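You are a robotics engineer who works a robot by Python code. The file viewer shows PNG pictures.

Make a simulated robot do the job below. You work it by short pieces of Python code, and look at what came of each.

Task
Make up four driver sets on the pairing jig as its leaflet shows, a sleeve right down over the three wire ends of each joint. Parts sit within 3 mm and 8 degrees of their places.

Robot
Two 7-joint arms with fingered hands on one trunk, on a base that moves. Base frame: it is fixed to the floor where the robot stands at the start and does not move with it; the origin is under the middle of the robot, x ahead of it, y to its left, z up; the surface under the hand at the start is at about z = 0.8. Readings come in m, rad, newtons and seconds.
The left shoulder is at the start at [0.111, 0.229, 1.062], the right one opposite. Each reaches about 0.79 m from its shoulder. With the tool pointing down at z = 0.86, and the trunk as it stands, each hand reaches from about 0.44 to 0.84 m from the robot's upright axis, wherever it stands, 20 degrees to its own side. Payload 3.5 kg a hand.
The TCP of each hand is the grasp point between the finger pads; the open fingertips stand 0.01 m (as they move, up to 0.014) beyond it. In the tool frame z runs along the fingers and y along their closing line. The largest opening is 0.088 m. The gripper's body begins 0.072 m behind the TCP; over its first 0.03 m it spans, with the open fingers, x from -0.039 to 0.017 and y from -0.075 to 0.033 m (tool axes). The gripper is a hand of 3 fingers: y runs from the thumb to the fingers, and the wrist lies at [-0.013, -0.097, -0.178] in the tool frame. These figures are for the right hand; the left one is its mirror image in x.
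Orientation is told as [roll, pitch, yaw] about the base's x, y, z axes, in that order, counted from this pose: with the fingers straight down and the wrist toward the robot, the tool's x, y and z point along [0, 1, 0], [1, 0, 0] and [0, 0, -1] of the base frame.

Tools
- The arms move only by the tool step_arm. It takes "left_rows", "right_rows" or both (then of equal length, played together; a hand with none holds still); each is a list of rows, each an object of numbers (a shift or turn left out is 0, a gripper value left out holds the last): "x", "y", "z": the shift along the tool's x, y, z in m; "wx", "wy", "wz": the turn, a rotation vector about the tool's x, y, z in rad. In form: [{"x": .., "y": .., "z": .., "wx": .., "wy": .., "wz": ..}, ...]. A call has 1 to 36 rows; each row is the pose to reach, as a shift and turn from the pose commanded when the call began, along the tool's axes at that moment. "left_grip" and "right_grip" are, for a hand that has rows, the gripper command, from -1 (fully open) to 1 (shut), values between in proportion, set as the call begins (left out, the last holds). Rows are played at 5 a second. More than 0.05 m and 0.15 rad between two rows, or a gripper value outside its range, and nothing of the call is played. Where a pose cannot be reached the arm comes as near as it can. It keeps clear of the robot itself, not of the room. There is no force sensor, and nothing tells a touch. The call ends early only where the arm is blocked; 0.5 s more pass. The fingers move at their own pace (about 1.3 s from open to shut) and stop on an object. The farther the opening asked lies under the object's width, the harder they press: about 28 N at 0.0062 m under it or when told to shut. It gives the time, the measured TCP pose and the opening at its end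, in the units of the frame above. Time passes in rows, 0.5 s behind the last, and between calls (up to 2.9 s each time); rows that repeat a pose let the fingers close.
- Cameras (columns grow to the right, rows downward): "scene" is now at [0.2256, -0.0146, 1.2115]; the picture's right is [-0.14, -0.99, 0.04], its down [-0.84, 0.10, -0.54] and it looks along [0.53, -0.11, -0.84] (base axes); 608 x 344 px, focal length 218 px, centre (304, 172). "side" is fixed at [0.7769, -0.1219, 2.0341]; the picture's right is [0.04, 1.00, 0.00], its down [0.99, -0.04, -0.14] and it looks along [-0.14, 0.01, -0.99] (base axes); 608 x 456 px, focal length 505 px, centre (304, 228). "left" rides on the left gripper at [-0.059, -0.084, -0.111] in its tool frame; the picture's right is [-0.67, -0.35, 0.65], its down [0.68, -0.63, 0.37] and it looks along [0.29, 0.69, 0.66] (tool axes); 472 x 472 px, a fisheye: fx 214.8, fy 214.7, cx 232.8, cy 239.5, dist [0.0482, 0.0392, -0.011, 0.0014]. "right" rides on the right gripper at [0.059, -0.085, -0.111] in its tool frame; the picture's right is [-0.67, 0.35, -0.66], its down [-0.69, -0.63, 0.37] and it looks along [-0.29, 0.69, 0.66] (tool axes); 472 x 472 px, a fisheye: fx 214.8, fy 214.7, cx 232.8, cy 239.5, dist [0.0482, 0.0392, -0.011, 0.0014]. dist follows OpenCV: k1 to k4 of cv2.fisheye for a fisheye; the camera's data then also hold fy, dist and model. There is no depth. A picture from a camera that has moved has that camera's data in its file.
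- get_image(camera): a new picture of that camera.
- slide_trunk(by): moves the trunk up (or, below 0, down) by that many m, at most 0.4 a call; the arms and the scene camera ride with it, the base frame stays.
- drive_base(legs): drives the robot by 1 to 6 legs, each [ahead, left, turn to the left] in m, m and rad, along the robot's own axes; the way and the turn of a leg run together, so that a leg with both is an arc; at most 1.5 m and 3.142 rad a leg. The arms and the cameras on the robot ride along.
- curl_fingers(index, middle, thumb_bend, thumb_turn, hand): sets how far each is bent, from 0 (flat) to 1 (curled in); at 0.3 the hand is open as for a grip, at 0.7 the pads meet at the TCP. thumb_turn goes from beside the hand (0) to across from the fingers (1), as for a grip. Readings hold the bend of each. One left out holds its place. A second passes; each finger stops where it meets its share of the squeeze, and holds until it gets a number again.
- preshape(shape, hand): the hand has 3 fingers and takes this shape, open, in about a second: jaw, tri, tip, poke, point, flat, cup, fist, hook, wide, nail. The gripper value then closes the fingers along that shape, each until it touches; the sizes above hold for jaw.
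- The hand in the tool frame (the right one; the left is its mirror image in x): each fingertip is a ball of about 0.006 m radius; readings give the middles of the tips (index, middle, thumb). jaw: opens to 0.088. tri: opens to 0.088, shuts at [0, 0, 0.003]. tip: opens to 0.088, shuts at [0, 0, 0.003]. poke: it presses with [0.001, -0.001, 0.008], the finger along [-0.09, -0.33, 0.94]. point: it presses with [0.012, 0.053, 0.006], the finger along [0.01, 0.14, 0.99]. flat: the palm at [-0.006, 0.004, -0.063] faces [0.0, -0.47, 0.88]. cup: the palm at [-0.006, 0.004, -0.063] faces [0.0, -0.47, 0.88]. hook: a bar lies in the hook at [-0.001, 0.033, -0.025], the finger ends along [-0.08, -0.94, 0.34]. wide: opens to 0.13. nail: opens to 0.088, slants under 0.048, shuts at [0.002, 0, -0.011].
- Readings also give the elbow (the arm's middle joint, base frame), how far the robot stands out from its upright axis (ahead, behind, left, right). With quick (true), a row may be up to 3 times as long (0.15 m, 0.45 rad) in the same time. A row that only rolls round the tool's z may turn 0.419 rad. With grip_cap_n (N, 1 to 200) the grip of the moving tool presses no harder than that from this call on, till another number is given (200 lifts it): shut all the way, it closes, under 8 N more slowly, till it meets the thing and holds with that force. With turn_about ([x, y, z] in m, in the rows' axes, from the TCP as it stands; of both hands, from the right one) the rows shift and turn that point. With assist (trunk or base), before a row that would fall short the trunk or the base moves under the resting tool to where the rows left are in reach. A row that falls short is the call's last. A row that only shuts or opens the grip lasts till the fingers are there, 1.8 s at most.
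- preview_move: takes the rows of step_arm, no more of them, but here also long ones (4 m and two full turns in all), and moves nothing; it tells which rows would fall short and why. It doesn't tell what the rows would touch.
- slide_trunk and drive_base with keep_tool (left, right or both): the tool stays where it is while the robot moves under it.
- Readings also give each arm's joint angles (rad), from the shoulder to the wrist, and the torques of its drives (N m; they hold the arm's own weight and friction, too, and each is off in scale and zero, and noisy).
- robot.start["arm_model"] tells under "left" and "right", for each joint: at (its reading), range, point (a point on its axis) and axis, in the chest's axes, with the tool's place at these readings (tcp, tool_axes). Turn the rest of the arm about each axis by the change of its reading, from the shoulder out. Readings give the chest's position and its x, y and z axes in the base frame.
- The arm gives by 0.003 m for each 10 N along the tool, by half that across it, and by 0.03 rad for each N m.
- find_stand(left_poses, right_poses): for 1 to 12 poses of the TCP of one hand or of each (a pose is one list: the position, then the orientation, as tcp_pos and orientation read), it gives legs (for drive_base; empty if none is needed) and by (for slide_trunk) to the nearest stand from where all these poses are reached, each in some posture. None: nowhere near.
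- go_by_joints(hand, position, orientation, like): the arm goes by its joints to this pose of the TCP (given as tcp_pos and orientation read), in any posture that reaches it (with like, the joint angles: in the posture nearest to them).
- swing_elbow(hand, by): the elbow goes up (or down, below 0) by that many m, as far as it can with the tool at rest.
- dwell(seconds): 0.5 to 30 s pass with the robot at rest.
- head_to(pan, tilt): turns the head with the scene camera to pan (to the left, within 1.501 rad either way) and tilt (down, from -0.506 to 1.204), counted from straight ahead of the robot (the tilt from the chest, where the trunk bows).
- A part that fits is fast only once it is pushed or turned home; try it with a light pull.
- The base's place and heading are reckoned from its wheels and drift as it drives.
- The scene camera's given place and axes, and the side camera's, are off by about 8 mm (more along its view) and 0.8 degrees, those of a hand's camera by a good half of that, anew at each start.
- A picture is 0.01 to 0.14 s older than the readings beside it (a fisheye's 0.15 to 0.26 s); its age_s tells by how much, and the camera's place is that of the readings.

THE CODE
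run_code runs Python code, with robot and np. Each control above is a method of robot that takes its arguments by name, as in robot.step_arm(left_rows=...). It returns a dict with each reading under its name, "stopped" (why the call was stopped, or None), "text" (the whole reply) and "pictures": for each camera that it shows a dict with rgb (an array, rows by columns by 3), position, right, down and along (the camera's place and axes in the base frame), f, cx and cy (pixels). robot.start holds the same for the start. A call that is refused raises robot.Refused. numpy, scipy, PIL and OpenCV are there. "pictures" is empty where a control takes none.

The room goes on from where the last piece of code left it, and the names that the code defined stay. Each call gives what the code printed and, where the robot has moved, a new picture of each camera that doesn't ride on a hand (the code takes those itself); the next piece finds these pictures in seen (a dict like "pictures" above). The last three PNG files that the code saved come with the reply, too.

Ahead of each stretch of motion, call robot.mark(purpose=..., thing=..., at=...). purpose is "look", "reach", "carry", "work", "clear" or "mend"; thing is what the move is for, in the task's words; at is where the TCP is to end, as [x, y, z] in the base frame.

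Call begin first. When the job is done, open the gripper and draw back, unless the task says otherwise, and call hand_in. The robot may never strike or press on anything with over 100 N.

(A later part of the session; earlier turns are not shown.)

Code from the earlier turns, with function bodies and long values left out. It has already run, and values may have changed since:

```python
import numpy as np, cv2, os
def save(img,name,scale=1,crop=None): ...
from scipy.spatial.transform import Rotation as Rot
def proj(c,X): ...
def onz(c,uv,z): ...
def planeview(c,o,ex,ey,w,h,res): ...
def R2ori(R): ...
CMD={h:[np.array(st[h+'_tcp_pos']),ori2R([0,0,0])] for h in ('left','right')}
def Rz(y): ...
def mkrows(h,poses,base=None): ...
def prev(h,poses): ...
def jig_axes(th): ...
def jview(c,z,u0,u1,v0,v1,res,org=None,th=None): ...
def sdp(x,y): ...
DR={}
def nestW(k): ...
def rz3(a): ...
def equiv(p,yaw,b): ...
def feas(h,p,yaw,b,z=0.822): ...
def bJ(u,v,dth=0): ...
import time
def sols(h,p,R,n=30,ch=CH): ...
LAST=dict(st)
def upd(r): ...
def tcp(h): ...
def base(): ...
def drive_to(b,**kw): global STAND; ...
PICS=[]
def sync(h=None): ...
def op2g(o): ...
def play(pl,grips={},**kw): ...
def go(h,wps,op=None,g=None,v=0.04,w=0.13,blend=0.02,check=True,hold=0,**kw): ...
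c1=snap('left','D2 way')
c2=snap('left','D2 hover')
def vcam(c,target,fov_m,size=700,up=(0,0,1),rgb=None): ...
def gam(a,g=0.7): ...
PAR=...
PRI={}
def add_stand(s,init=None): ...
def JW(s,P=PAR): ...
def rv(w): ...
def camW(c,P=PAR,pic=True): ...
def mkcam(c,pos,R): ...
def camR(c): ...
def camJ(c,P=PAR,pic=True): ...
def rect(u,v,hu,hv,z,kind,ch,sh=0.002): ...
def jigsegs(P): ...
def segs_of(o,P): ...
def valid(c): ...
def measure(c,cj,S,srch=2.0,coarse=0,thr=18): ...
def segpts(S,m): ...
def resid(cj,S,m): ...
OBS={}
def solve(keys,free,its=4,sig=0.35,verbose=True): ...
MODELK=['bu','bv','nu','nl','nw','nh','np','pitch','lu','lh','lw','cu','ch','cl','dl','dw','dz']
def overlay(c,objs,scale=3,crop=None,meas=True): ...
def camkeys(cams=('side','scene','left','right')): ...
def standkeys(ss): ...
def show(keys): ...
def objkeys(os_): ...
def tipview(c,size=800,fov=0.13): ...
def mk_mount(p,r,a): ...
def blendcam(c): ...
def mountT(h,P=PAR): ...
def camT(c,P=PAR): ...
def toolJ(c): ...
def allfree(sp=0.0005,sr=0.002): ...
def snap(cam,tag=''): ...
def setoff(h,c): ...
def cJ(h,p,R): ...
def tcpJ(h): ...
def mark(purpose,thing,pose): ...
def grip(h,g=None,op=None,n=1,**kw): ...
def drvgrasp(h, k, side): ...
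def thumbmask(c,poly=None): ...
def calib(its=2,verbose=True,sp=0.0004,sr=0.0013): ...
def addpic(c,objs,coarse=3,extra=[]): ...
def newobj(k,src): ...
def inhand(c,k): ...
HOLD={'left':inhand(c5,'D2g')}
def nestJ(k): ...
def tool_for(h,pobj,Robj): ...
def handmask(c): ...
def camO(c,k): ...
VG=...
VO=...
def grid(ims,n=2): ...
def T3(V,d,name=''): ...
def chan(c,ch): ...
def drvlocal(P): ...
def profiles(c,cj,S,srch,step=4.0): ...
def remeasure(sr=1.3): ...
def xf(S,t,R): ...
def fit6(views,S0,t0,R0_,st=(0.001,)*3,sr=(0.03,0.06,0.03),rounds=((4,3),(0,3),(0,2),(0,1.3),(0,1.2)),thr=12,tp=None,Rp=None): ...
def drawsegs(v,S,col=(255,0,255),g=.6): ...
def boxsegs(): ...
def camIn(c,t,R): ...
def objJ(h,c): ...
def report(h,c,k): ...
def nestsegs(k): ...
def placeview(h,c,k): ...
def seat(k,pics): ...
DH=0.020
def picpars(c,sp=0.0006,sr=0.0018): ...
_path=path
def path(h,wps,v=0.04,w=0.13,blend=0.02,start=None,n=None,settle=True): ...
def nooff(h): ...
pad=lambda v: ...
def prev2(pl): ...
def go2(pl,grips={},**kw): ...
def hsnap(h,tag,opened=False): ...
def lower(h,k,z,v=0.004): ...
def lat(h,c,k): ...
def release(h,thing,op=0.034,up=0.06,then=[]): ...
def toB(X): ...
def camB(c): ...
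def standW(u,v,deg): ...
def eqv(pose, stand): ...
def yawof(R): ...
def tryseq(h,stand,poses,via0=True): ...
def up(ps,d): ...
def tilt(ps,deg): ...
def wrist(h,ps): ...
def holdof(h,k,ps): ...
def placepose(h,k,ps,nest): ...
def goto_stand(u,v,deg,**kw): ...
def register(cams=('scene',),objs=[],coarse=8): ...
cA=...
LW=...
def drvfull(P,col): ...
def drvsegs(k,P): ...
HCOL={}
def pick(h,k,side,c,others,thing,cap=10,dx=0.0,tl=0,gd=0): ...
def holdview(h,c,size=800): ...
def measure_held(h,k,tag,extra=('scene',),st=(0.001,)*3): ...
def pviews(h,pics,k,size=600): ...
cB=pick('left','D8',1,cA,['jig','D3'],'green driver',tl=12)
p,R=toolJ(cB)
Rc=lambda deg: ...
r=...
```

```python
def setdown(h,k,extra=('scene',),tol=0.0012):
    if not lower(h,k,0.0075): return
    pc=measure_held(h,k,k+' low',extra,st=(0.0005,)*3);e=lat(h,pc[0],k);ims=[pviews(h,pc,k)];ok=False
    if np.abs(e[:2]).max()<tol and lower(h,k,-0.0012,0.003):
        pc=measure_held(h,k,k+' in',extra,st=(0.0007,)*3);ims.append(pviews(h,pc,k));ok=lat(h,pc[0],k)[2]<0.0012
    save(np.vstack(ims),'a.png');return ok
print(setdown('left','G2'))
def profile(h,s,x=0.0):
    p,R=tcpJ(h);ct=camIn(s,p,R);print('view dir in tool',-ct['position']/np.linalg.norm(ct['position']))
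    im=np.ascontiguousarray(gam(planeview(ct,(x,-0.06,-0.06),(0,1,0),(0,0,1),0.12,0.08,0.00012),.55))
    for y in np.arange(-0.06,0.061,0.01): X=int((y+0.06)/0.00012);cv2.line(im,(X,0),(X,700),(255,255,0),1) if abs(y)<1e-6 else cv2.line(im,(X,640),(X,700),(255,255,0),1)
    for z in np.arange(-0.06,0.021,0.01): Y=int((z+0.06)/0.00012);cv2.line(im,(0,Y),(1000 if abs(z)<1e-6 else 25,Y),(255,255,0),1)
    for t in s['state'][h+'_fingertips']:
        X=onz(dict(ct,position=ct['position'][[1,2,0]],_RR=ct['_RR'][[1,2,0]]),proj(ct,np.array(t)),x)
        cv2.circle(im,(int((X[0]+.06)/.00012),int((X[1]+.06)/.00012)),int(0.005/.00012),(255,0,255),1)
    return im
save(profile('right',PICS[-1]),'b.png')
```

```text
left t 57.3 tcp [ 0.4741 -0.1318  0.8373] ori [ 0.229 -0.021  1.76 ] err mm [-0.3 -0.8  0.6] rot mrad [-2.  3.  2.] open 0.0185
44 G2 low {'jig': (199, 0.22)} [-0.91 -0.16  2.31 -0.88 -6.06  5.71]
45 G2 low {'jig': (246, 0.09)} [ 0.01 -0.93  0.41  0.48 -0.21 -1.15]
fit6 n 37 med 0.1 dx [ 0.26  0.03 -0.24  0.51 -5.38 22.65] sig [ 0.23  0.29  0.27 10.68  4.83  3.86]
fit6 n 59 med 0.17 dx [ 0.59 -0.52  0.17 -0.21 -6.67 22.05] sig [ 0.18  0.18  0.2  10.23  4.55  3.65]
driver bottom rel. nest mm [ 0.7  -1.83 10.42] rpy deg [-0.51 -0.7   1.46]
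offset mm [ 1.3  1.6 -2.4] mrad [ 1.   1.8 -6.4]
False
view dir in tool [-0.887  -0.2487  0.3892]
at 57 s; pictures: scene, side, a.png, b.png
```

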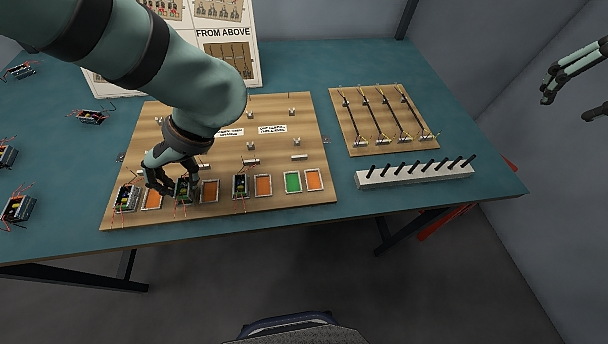

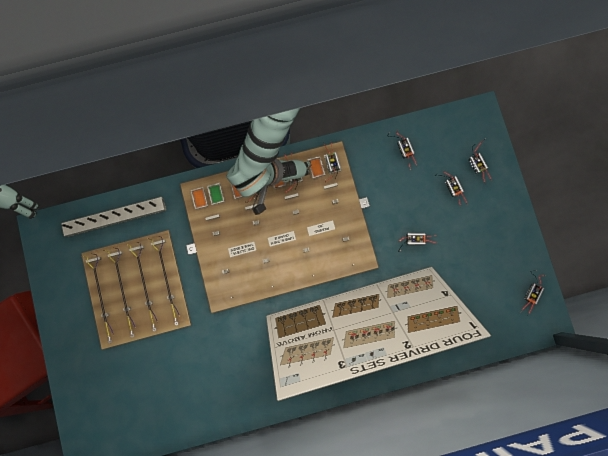

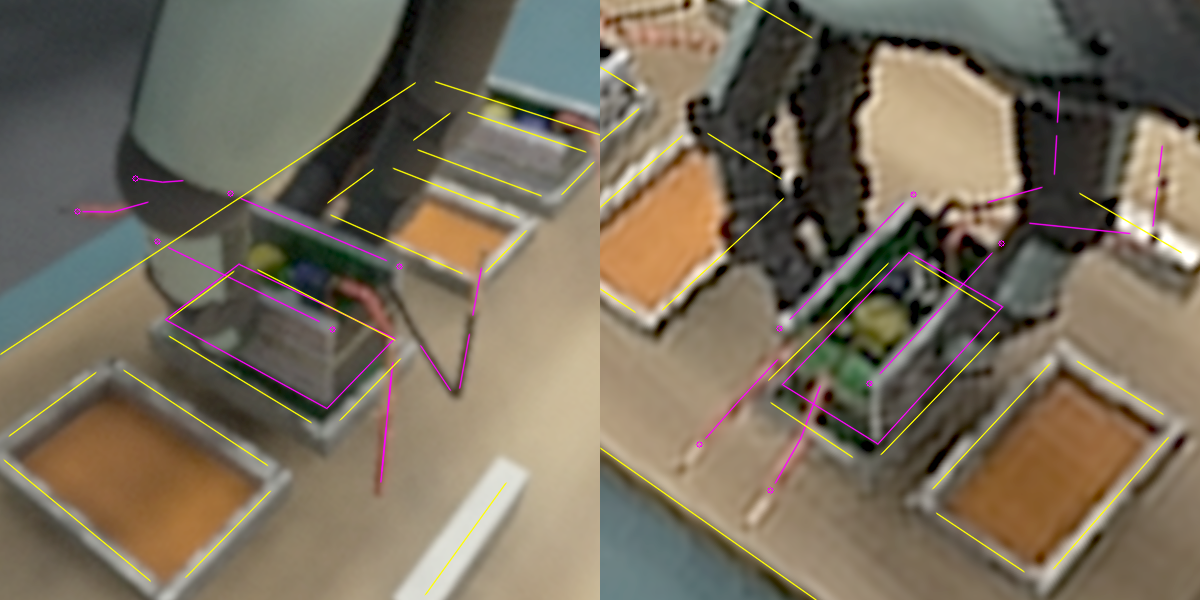

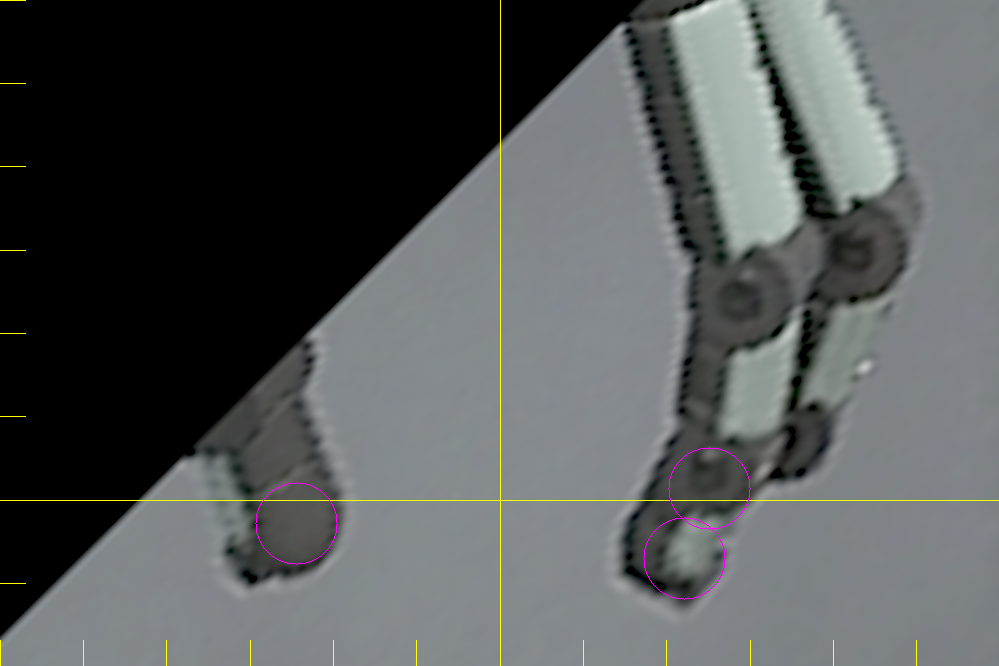

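```python
for k in list(OBS):
    if k[0]==44: del OBS[k]
def path(h,wps,v=0.04,w=0.13,blend=0.02,start=None,n=None): return _path(h,wps,v,w,blend,start,n)
MOVED=[True]
_play=play
def play(*a,**k):
    MOVED[0]=True;return _play(*a,**k)
def rest():
    if MOVED[0]: upd(robot.dwell(seconds=0.5));MOVED[0]=False
_hsnap=hsnap
def hsnap(h,tag,opened=False):
    rest();return _hsnap(h,tag,opened)
pc=measure_held('left','G2','G2 low',st=(0.0007,)*3);e=lat('left',pc[0],'G2');ims=[pviews('left',pc,'G2')]
if np.abs(e[:2]).max()<0.002 and lower('left','G2',-0.0012,0.003):
    pc=measure_held('left','G2','G2 in',st=(0.0007,)*3);ims.append(pviews('left',pc,'G2'))
save(np.vstack(ims),'a.png')
```

```text
46 G2 low {'jig': (191, 0.22)} [ 0.23 -1.08 -0.39  1.25  1.79  0.64]
47 G2 low {'jig': (248, 0.1)} [ 0.11 -0.94  0.36  0.43 -0.13 -1.25]
fit6 n 37 med 0.15 dx [ 0.09  0.29 -0.14 -2.7   0.78 -3.91] sig [ 0.27  0.36  0.34 10.6   4.9   3.93]
fit6 n 59 med 0.16 dx [ 0.02  0.51 -0.3   0.48  2.34 -5.  ] sig [0.19 0.2  0.21 9.83 4.3  3.64]
driver bottom rel. nest mm [ 1.11 -1.41  8.45] rpy deg [-0.26 -0.17  0.89]
offset mm [ 0.7  1.6 -0.7] mrad [-1.  -5.8 -1.4]
left t 58.9 tcp [ 0.473  -0.1312  0.8286] ori [ 0.231 -0.023  1.743] err mm [-0.1 -1.2  1.6] rot mrad [-4.  2.  1.] open 0.0179
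48 G2 in {'jig': (191, 0.23)} [-0.29 -0.36 -1.22 -1.08  2.    0.92]
49 G2 in {'jig': (245, 0.1)} [ 0.13 -0.89  0.4   0.46 -0.2  -1.32]
fit6 n 38 med 0.16 dx [-0.73  0.2   0.16 -7.19 -0.42 -7.64] sig [ 0.25  0.36  0.34 10.25  4.95  3.9 ]
fit6 n 59 med 0.17 dx [ -0.46   0.05   0.36  -7.06  -1.59 -12.02] sig [0.19 0.21 0.22 9.66 4.4  3.71]
driver bottom rel. nest mm [-0.4  -0.2  -0.16] rpy deg [-0.6  -0.19 -0.76]
offset mm [ 0.6  1.6 -1.4] mrad [ 2.  -3.3 -0.1]
at 59 s; pictures: scene, side, a.png
```

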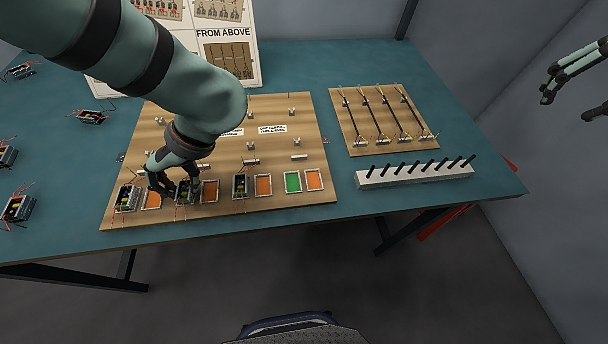

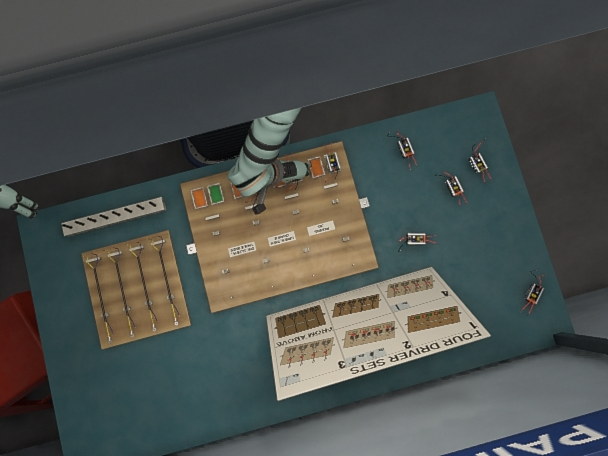

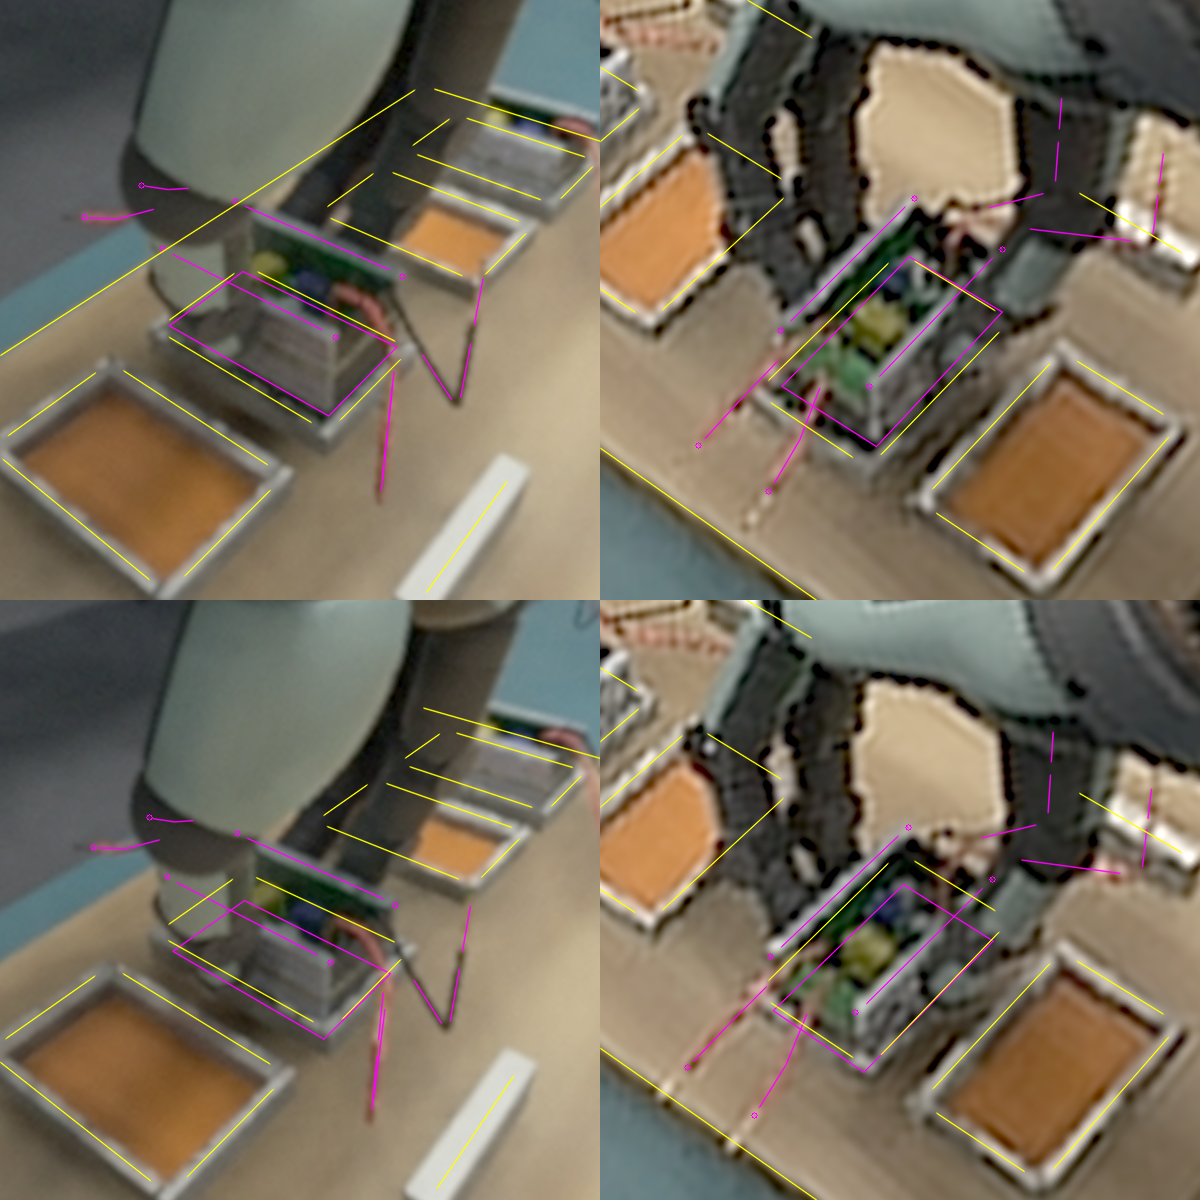

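```python
for k,v in dict(cw=0.003,pu=0.143).items(): PAR[k]=v;PRI[k]=(v,0.003);MODELK.append(k)
_jigsegs=jigsegs
def jigsegs(P):
    S=_jigsegs(P)          # 0-3 board, 4-15 labels, 16-47 nests, 48-51 comb ridges
    for i in range(4): S+=rect(P['cu'],(1.5-i)*P['pitch'],P['cw'],P['cl'],P['ch'],'e',2,0.0012)   # 52-67
    for i in range(4): S.append((np.array([P['pu'],(1.5-i)*P['pitch'],0.003]),np.array([P['pu'],(1.5-i)*P['pitch'],0.016]),'k',0)) # 68-71
    return S
FILLED={'G1':12,'G3':25,'G2':42}  # nest -> first picture id in which it is covered
NK=['G1','O1','G2','O2','G3','O3','G4','O4']
_measure=measure
def measure(c,cj,S,srch=2.0,coarse=0,thr=18):
    m=_measure(c,cj,S,srch,coarse,thr)
    if m is None or len(S)!=72: return m
    X=segpts(S,m);d=np.linalg.norm(X-cj['position'],axis=1)*215/cj['f'];i=m['i'];ok=np.ones(len(i),bool)
    nest=(i>=16)&(i<48);ok&=~(nest&(d<0.2))
    for n,k in enumerate(NK):
        if c['id']>=FILLED.get(k,1e9): ok&=~(nest&((i-16)//4==n))
    ok&=~((i>=48)&(i<52)&(d<0.25));ok&=~((i>=52)&(i<68)&(d>=0.25))
    return {k:v[ok] for k,v in m.items()}
def calibJ(n=3):
    for it in range(n):
        for (pid,o) in list(OBS):
            if o=='jig': c=PICS[pid];OBS[pid,o]=measure(c,camJ(c),jigsegs(PAR),[2.5,1.6,1.2][min(2,it+3-n)],0)
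        stt=calib(2,it==n-1,0.0006,0.0018)
    return stt
g5=drvgrasp('left','D5',-1);nooff('left')
r=release('left','green driver',op=0.034,up=0.05)
c=hsnap('left','G2 done');addpic(c,['jig'],3);s=snap('scene','G2 done');addpic(s,['jig'],2)
for i in (42,): PICS[i]['lag']=True
t0=time.time();stt=calibJ();print(time.time()-t0)
print({k[0]:(v[0],float(round(v[1],2))) for k,v in stt.items() if k[1]=='jig'})
def seat(k,pics,show_=False):
    t,R=fit6([(c,camJ(c)) for c in pics],drvfull(PAR,k[0]),nestJ(k)+[0,0,DH+0.0003],np.eye(3),st=(0.003,)*3,sr=(0.02,0.02,0.06),rounds=((2,2),(0,1.5),(0,1.2)))
    f=lambda n:(t+R@np.array([PAR[k[0]+n+'x'],PAR[k[0]+n+'y'],0.02])-[0,nestJ(k)[1]-(1 if k[0]=='G' else -1)*PAR['np'],0])[:2]
    print(k,'top centre rel. nest mm',np.round((t-nestJ(k))*1000,2),'rpy deg',np.round(Rot.from_matrix(R).as_euler('xyz',degrees=True),2),'black',np.round(f('k')*1000,1),'red',np.round(f('r')*1000,1));return t,R
for k in('G1','G2','G3'): a=seat(k,[c,s])
seat('G3',[PICS[34],PICS[35]]);seat('G1',[PICS[34],PICS[35]]);seat('G2',[PICS[48],PICS[49]])
save(overlay(c,['jig'],2.8),'a.png')
```

```text
left t 61.2 tcp [ 0.4726 -0.1295  0.8783] ori [ 0.232 -0.022  1.741] err mm [-0.5  0.5  1.3] rot mrad [-5.  2. -1.] open 0.0322
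50 G2 done {'jig': (160, 0.08)} [ 0.43 -1.5   1.57 -1.86 -1.32  0.2 ]
51 G2 done {'jig': (238, 0.11)} [ 0.21 -0.71  0.45 -0.02  0.16 -1.52]
bu=164.97(0.09) bv=209.72(0.08) nu=-115.16(0.09) nl=23.09(0.05) nw=14.49(0.04) nh=6.55(0.07) np=21.00(0.04) pitch=100.00(0.02) lu=35.55(0.07) lh=12.02(0.05) lw=33.21(0.06) cu=-59.51(0.09) ch=13.02(0.10) cl=16.99(0.08) dl=21.23(0.07) dw=10.93(0.04) dz=8.44(0.17) wby=5.14(0.11) wbz=3.26(0.18) wmy=7.38(0.09) wmz=-1.53(0.15) wex=-48.77(0.13) wey=8.61(0.12) wez=-5.04(0.19) Grx=44.34(0.22) Gry=-31.83(0.23) Grz=-5.11(0.59) Grlx=30.53(0.96) Grly=-6.16(1.77) Grlz=-5.68(0.66) Gkx=44.25(0.22) Gky=-7.96(0.29) Gkz=-5.87(0.84) Gklx=30.50(1.65) Gkly=1.78(1.18) Gklz=-5.98(0.81) Orx=44.26(0.20) Ory=7.86(0.25) Orz=-5.29(0.70) Orlx=30.29(1.65) Orly=-1.96(1.18) Orlz=-5.76(0.84) Okx=44.41(0.24) Oky=31.89(0.23) Okz=-7.17(0.95) Oklx=37.14(1.02) Okly=19.91(1.64) Oklz=-1.51(1.08) cw=2.98(0.03) pu=141.96(0.22) zJ=810.49(1.79)
scene0=9.32(0.34) scene1=0.15(1.10) scene2=20.42(1.47) scene3=1.37(0.64) scene4=1.08(0.64) scene5=-0.17(0.75)
left0=-0.73(1.31) left1=5.07(0.62) left2=-4.87(1.13) left3=5.36(0.74) left4=-5.26(0.70) left5=-2.91(0.70)
right0=1.79(1.22) right1=-2.79(0.75) right2=7.58(1.16) right3=12.33(0.80) right4=-1.31(0.75) right5=2.13(0.72)
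s3_0=599.96(0.36) s3_1=-177.29(0.33) s3_2=216.98(0.95)
5.473883867263794
{0: (297, 0.09), 1: (282, 0.05), 2: (304, 0.08), 3: (286, 0.09), 4: (295, 0.07), 5: (86, 0.05), 6: (282, 0.09), 7: (121, 0.1), 9: (112, 0.14), 10: (88, 0.13), 11: (88, 0.14), 12: (214, 0.12), 13: (235, 0.06), 14: (260, 0.08), 16: (211, 0.12), 17: (207, 0.12), 18: (229, 0.07), 19: (202, 0.12), 20: (239, 0.08), 21: (233, 0.06), 22: (259, 0.08), 23: (52, 0.34), 24: (20, 0.26), 25: (187, 0.11), 26: (252, 0.07), 27: (184, 0.09), 28: (251, 0.07), 29: (173, 0.1), 30: (255, 0.07), 33: (104, 0.19), 34: (302, 0.08), 35: (270, 0.07), 36: (275, 0.06), 37: (239, 0.13), 38: (92, 0.19), 39: (44, 0.19), 40: (293, 0.09), 41: (192, 0.16), 42: (145, 0.08), 43: (232, 0.07), 45: (229, 0.08), 46: (149, 0.07), 47: (229, 0.09), 48: (140, 0.08), 49: (223, 0.08), 50: (168, 0.06), 51: (237, 0.09)}
fit6 n 53 med 0.06 dx [ 0.46 -0.04  0.3   2.05 -5.58 -5.33] sig [ 0.22  0.31  0.31 10.73  7.04  6.77]
G1 top centre rel. nest mm [ 0.46 -0.04 20.6 ] rpy deg [ 0.12 -0.32 -0.31] black [-70.6  12.7] red [-70.6 -11.1]
fit6 n 65 med 0.08 dx [ 0.1   0.19  0.39 -0.07 -5.17 -5.17] sig [0.17 0.19 0.29 9.91 5.76 3.88]
G2 top centre rel. nest mm [ 0.1   0.19 20.69] rpy deg [-0.  -0.3 -0.3] black [-71.  13.] red [-71.  -10.9]
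fit6 n 77 med 0.15 dx [-0.26 -0.2  -0.18 -1.04 -1.5  -4.26] sig [ 0.15  0.05  0.28 11.36  5.82  1.98]
G3 top centre rel. nest mm [-0.26 -0.2  20.12] rpy deg [-0.06 -0.09 -0.24] black [-71.2  12.7] red [-71.2 -11.2]
fit6 n 58 med 0.1 dx [ 0.14 -0.4  -0.3  -3.69 -0.36 -3.75] sig [ 0.21  0.14  0.31 13.89  8.93  3.8 ]
G3 top centre rel. nest mm [ 0.14 -0.4  20.  ] rpy deg [-0.21 -0.02 -0.22] black [-70.8  12.6] red [-70.8 -11.3]
fit6 n 57 med 0.08 dx [ 0.59  0.2  -0.15 -1.58 -0.13  0.12] sig [ 0.23  0.15  0.25 14.1   7.99  4.96]
G1 top centre rel. nest mm [ 0.59  0.2  20.15] rpy deg [-0.09 -0.01  0.01] black [-70.3  13.3] red [-70.2 -10.6]
fit6 n 59 med 0.16 dx [ -0.35  -0.12  -0.15  -9.41  -4.35 -16.36] sig [0.19 0.22 0.23 9.1  4.25 3.67]
G2 top centre rel. nest mm [-0.35 -0.12 20.15] rpy deg [-0.54 -0.25 -0.94] black [-71.5  12.4] red [-71.8 -11.5]
at 62 s; pictures: scene, side, a.png
```

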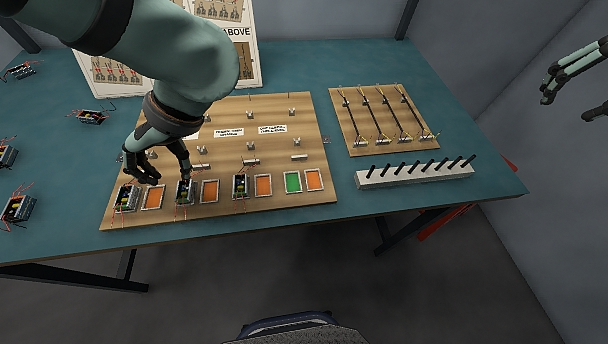

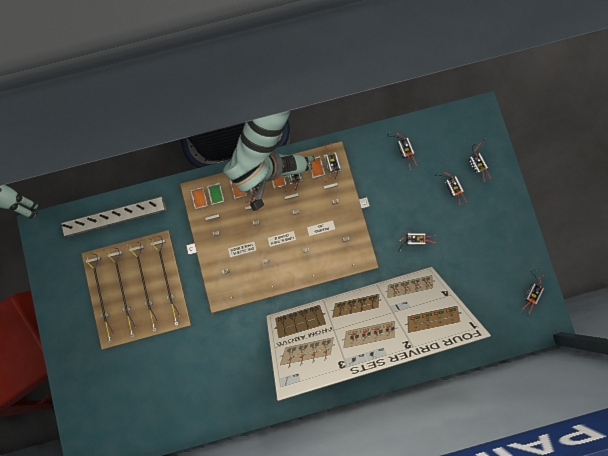

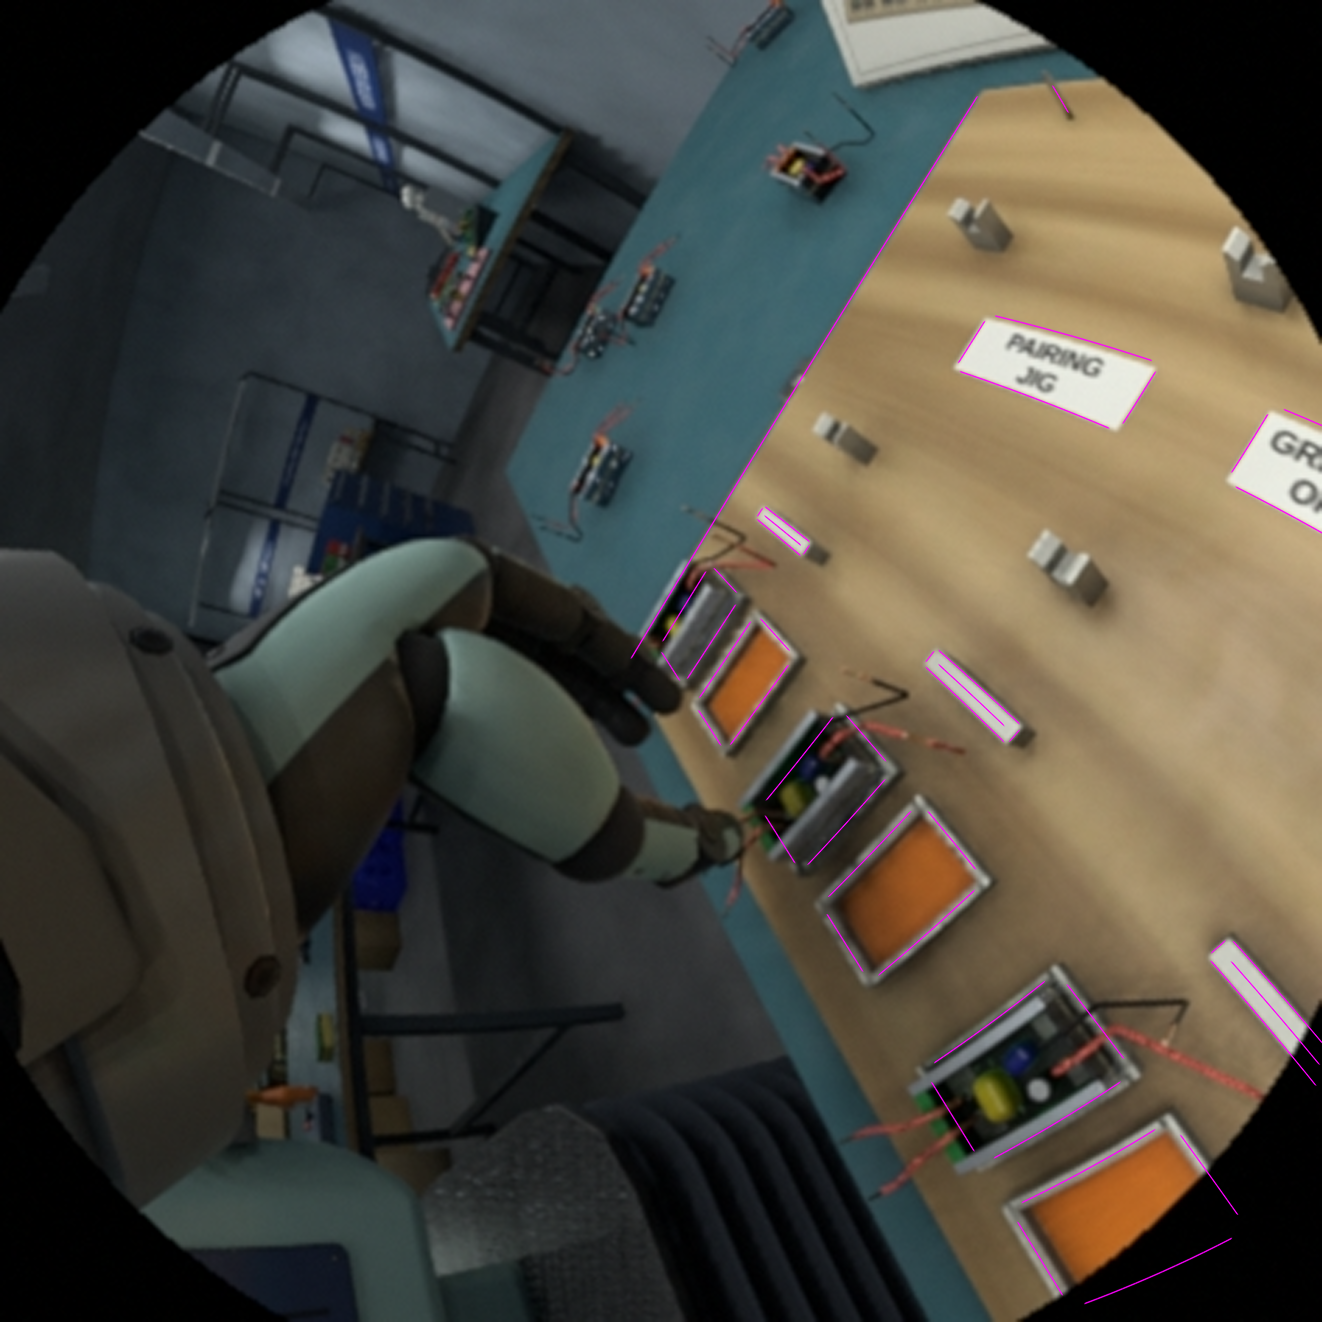

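```python
DH=0.0202
def ywp(h,p,deg): return cJ(h,p,Rz(np.radians(deg)))
nooff('left');g5=drvgrasp('left','D5',-1);Hv=cJ('left',*up(g5,0.045));mark('reach','green driver',cJ('left',*g5))
if go('left',[ywp('left',[-0.10,0.14,0.11],92),ywp('left',[-0.04,0.46,0.10],99),Hv],op=0.044,blend=0.04):
    cA=hsnap('left','D5 hover',True);addpic(cA,['D5','D7','D4'],3,extra=objkeys(['D5']));show(objkeys(['D5']))
    save(overlay(cA,['D5','D7','D4','D1','D3'],2.2),'b.png')
```

```text
NOT MOVED: left hand would fall short: row 3, 4, 5, 6, 7, 8 (row 3: joint 3, 7 at its end (1 is at the shoulder); short by 0.039 m and 0.087 rad; another posture of the arm reaches the last pose; with assist the robot looks for a place from which the rows are in reach)
left fingertips at the last pose, as now bent (base frame): [[0.464, 0.352, 0.859], [0.451, 0.347, 0.859], [0.477, 0.308, 0.859]]
at 62 s; pictures: scene, side
```

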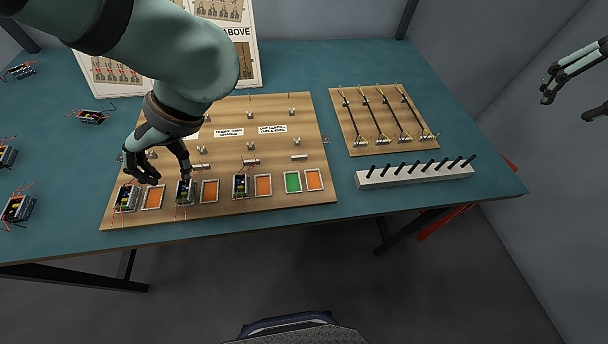

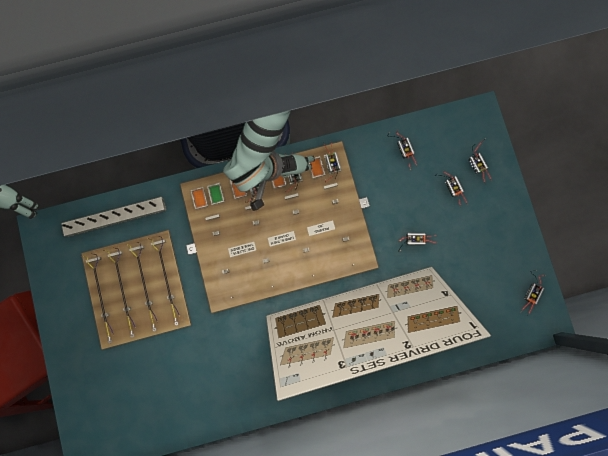

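```python
if go('left',[cJ('left',[-0.06,0.13,0.10],Rz(np.radians(86))@rv([0,0.15,0])),ywp('left',[-0.02,0.46,0.09],98),Hv],op=0.044,blend=0.04):
    cA=hsnap('left','D5 hover',True);addpic(cA,['D5','D7','D4'],3,extra=objkeys(['D5']));show(objkeys(['D5']))
    save(overlay(cA,['D5','D7','D4','D1','D3'],2.2),'b.png')
```

```text
left t 65.0 tcp [0.4663 0.3301 0.8629] ori [ 0.001 -0.003  1.968] err mm [-2.1  1.5  1.5] rot mrad [ 2.  2. -5.] open 0.0413
52 D5 hover {'D5': (35, 0.07), 'D4': (64, 0.14)} [-0.48 -0.34 -0.35 -0.82  0.6  -2.76]
D5_0=-20.14(0.34) D5_1=521.95(0.32) D5_2=-2957.65(6.09)
at 66 s; pictures: scene, side, b.png
```

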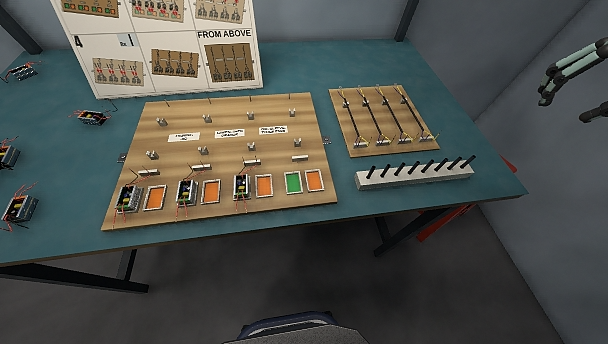

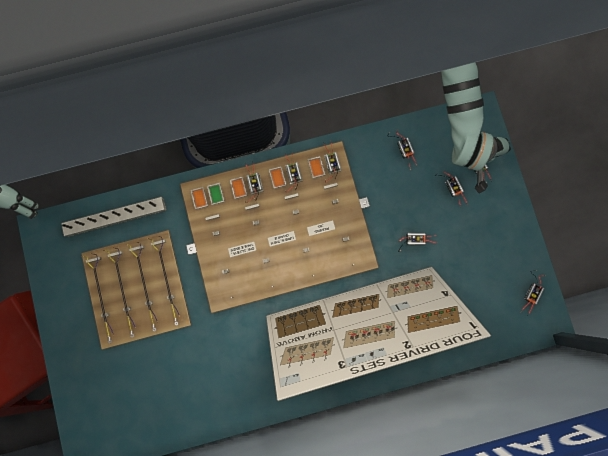

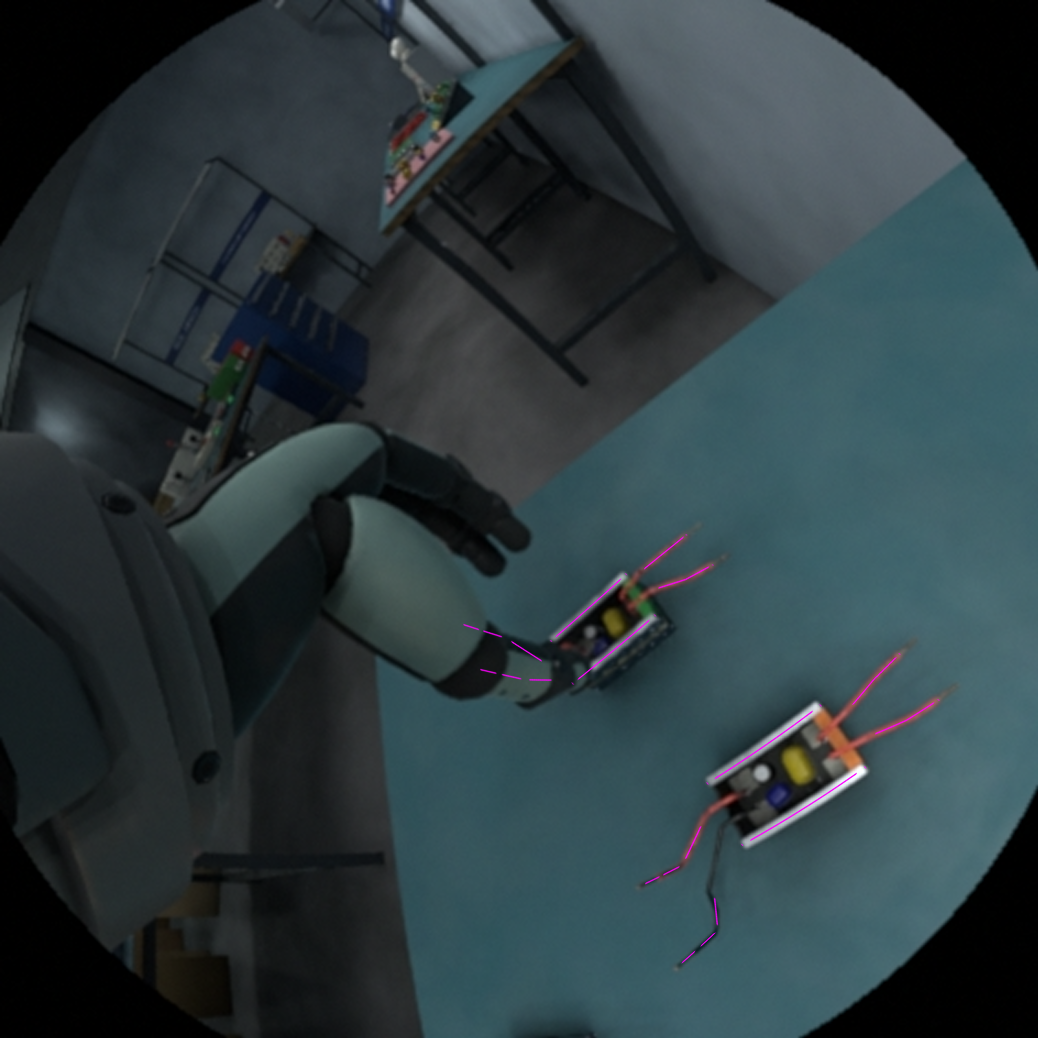

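```python
def carry(h,k,thing,z=0.085,mids=(),hover=0.014,zapp=0.045):
    p,R=toolJ(PICS[[c['id'] for c in PICS if c['cam']==h][-1]]);pt,Rt=tool_for(h,nestJ(k)+[0,0,DH+hover],np.eye(3))
    y0=yawof(R);y1=yawof(Rt);print('yaw',np.degrees([y0,y1]))
    wps=[cJ(h,np.r_[p[:2],z-0.015],R)]
    for f,du in mids or((0.33,0.03),(0.66,0.04)):
        q=p+(pt-p)*f;wps.append(cJ(h,[q[0]+du,q[1],z+0.01],Rz(y0+(y1-y0)*f)))
    nooff(h);T=cJ(h,pt,Rt);wps+=[up(T,zapp),T];mark('carry',thing,cJ(h,*up((pt,Rt),-hover)))
    return go(h,wps,blend=0.025,w=0.135)
cB=pick('left','D5',-1,cA,['D4'],'green driver')
FILLED['G4']=len(PICS)
if cB and carry('left','G4','green driver'):
    pc=measure_held('left','G4','G4 hover');save(pviews('left',pc,'G4'),'a.png')
```

```text
offset mm [ 1.7 -0.9 -0.5] mrad [-1.2 -4.9 -0.8]
left t 66.8 tcp [0.4688 0.3295 0.8171] ori [-0.007  0.001  1.977] err mm [-1.5  1.3  1.2] rot mrad [ 3. -2.  6.] open 0.0413
left t 69.0 tcp [0.469  0.3292 0.8172] ori [-0.007  0.001  1.977] err mm [-1.3  1.   1.3] rot mrad [ 3. -2.  6.] open 0.021
[[-0.0052, 0.0177, 0.0032], [0.009, 0.0177, 0.003], [0.0, -0.0161, 0.002]]
53 D5 gripped {'D4': (84, 0.15), 'D5g': (32, 0.27)} [-0.39 -0.22 -0.38 -0.04  0.65 -3.31]
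hold [ 0.0016  0.0011 -0.0015] [-179.9776    0.2315   -1.716 ]
offset mm [ 1.6 -1.4 -1.6] mrad [-3.2 -1.3 -1.5]
yaw [100.5801 -91.7159]
NOT MOVED: left hand would fall short: row 26 (row 26: the arm would meet the robot's body; short by 0.016 m and 3.543 rad; another posture of the arm reaches the last pose; with assist the robot looks for a place from which the rows are in reach)
left fingertips at the last pose, as now bent (base frame): [[0.512, -0.344, 0.841], [0.526, -0.341, 0.841], [0.511, -0.311, 0.842]]
at 70 s; pictures: scene, side
```

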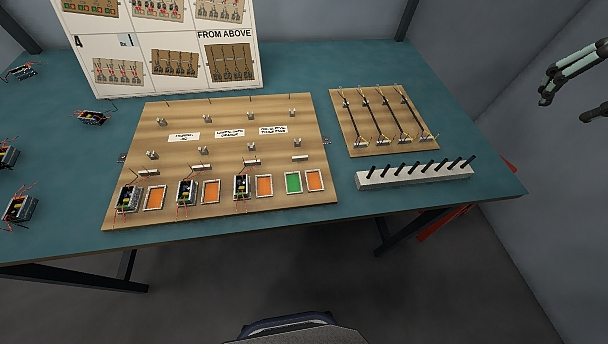

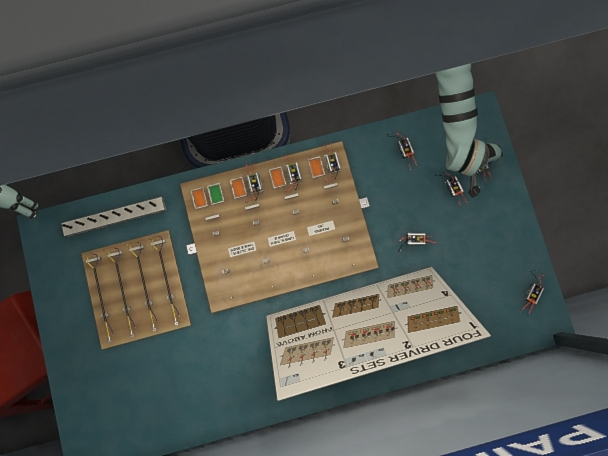

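```python
def mkrows(h,poses,base=None):
    p0,R0_=base or CMD[h];rows=[];wp=np.zeros(3)
    for p,R in poses:
        d=R0_.T@(np.asarray(p)-p0);w=Rot.from_matrix(R0_.T@R).as_rotvec();n=np.linalg.norm(w)
        if n>1.5:
            w2=w*(1-2*np.pi/n)
            if np.linalg.norm(w2-wp)<np.linalg.norm(w-wp): w=w2
        wp=w
        rows.append(dict(x=float(d[0]),y=float(d[1]),z=float(d[2]),wx=float(w[0]),wy=float(w[1]),wz=float(w[2])))
    return rows
save(holdview('left',cB),'b.png')
if carry('left','G4','green driver'):
    pc=measure_held('left','G4','G4 hover');save(pviews('left',pc,'G4'),'a.png')
```

```text
yaw [100.5801 -91.7159]
left t 76.3 tcp [ 0.5145 -0.325   0.8429] ori [-0.002 -0.001 -1.377] err mm [ 1.   2.3 -0.3] rot mrad [-0. -2.  7.] open 0.0211
54 G4 hover {'jig': (140, 0.08)} [ 0.25 -0.22  0.46  0.03 -0.88 -1.47]
55 G4 hover {'jig': (209, 0.09)} [ 0.23 -0.38  0.17  0.28  0.22 -0.06]
fit6 n 29 med 0.15 dx [  0.14   0.49  -0.21  11.37  11.95 -51.54] sig [ 0.2   0.58  0.69 13.05 15.4  12.43]
fit6 n 45 med 0.13 dx [  0.16   0.82   0.18  10.89   4.87 -45.3 ] sig [ 0.17  0.25  0.33 11.99 10.66  8.01]
driver bottom rel. nest mm [ 1.23  2.59 14.51] rpy deg [ 0.6   0.12 -2.34]
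offset mm [-0.7 -1.8 -0.3] mrad [-0.2  3.1 -4.5]
at 77 s; pictures: scene, side, b.png, a.png
```

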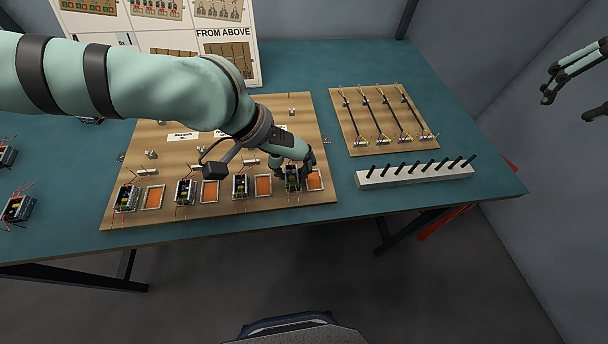

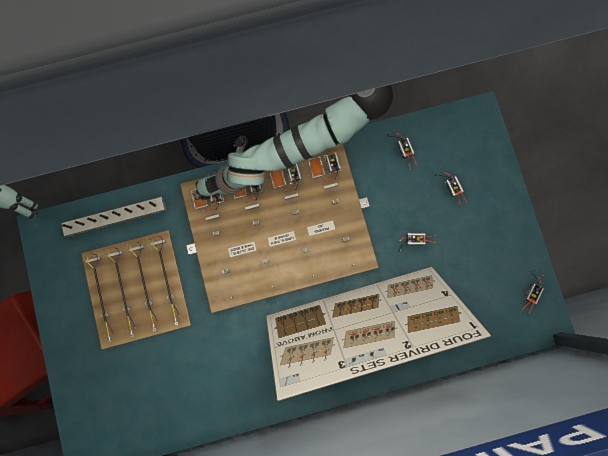

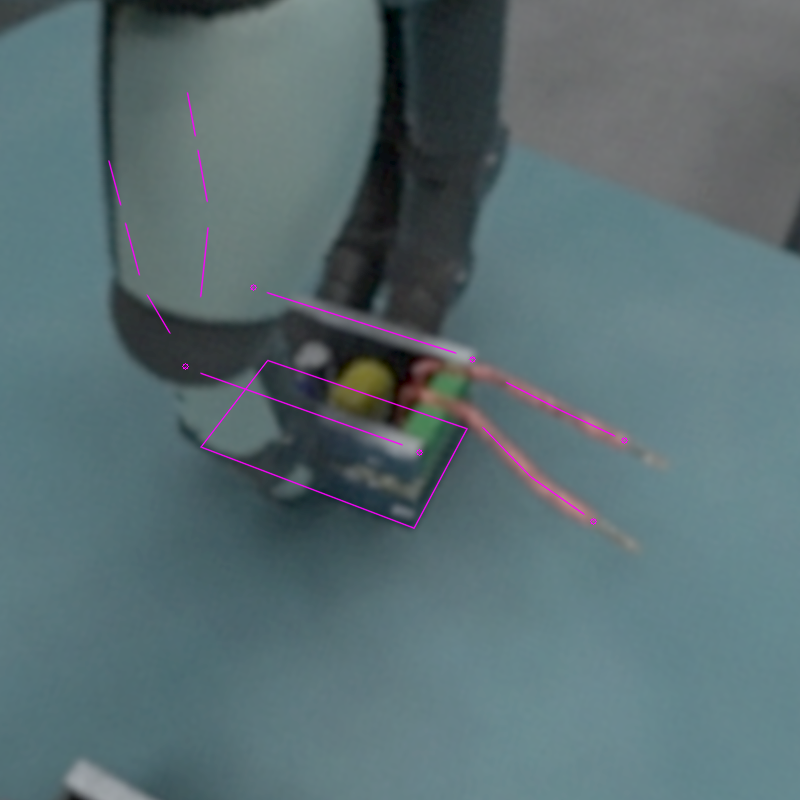

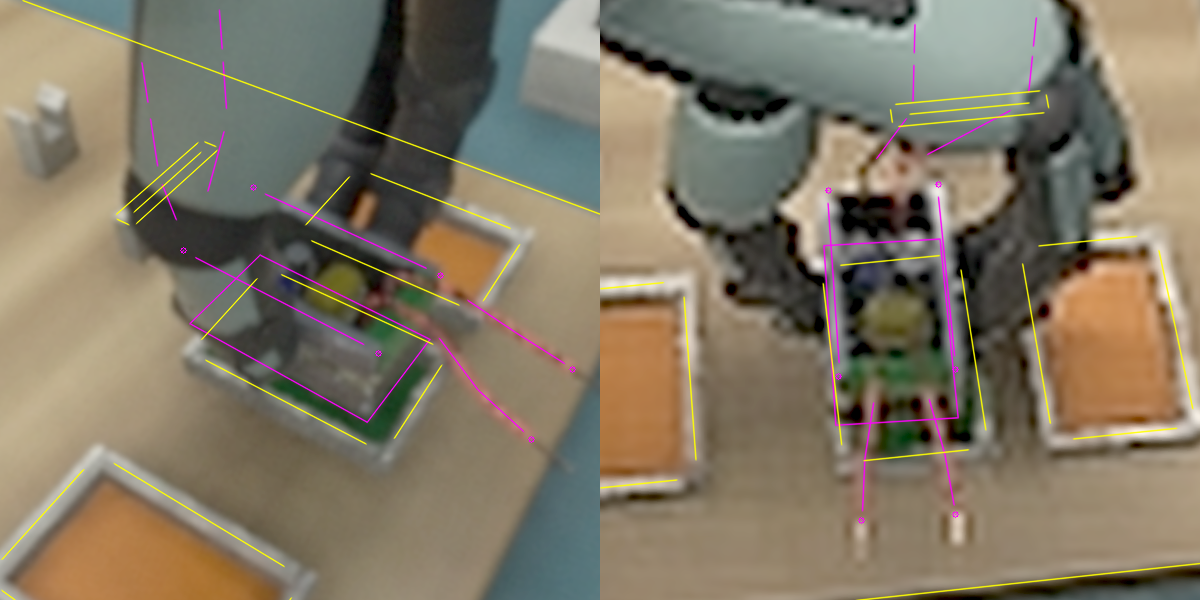

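```python
ok=setdown('left','G4',tol=0.0015);print(ok)
```

```text
left t 78.1 tcp [ 0.5134 -0.3291  0.8387] ori [ 0.    -0.009 -1.34 ] err mm [0.6 0.9 2.5] rot mrad [ 2. -2.  3.] open 0.0202
56 G4 low {'jig': (136, 0.1)} [ 0.1   0.17 -0.88  1.1  -1.07 -1.19]
57 G4 low {'jig': (195, 0.09)} [ 0.2  -0.32  0.16  0.26  0.26 -0.22]
fit6 n 31 med 0.18 dx [-0.16  0.26 -0.13 -7.08 12.31  0.06] sig [ 0.19  0.33  0.38 11.91 14.33 11.28]
fit6 n 49 med 0.14 dx [-0.08  0.35 -0.04 -9.32  2.54  8.01] sig [ 0.16  0.19  0.26 11.09  9.36  6.5 ]
driver bottom rel. nest mm [-0.55 -0.85  8.66] rpy deg [-0.4   0.16  0.27]
offset mm [-0.6 -0.6 -1.5] mrad [-2.4  2.4 -1.2]
left t 79.8 tcp [ 0.5141 -0.3285  0.8307] ori [ 0.   -0.01 -1.35] err mm [0.9 0.7 4.4] rot mrad [-6. -1. -2.] open 0.0211
58 G4 in {'jig': (135, 0.09)} [ 0.11  0.14 -0.44  0.6  -0.01 -0.66]
59 G4 in {'jig': (193, 0.09)} [ 0.24 -0.22  0.18  0.17  0.06  0.01]
fit6 n 29 med 0.12 dx [  0.92  -0.77   0.53  10.91 126.35   5.54] sig [ 0.22  0.43  0.48 11.02 13.29 11.5 ]
fit6 n 49 med 0.11 dx [  0.86  -0.56   0.72  11.41 126.33   6.9 ] sig [ 0.17  0.21  0.27 10.12  8.28  6.48]
driver bottom rel. nest mm [-1.08 -0.62  1.78] rpy deg [0.23 7.39 0.15]
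offset mm [-1.2 -0.6 -3.6] mrad [5.8 1.4 2.9]
False
at 80 s; pictures: scene, side, a.png
```

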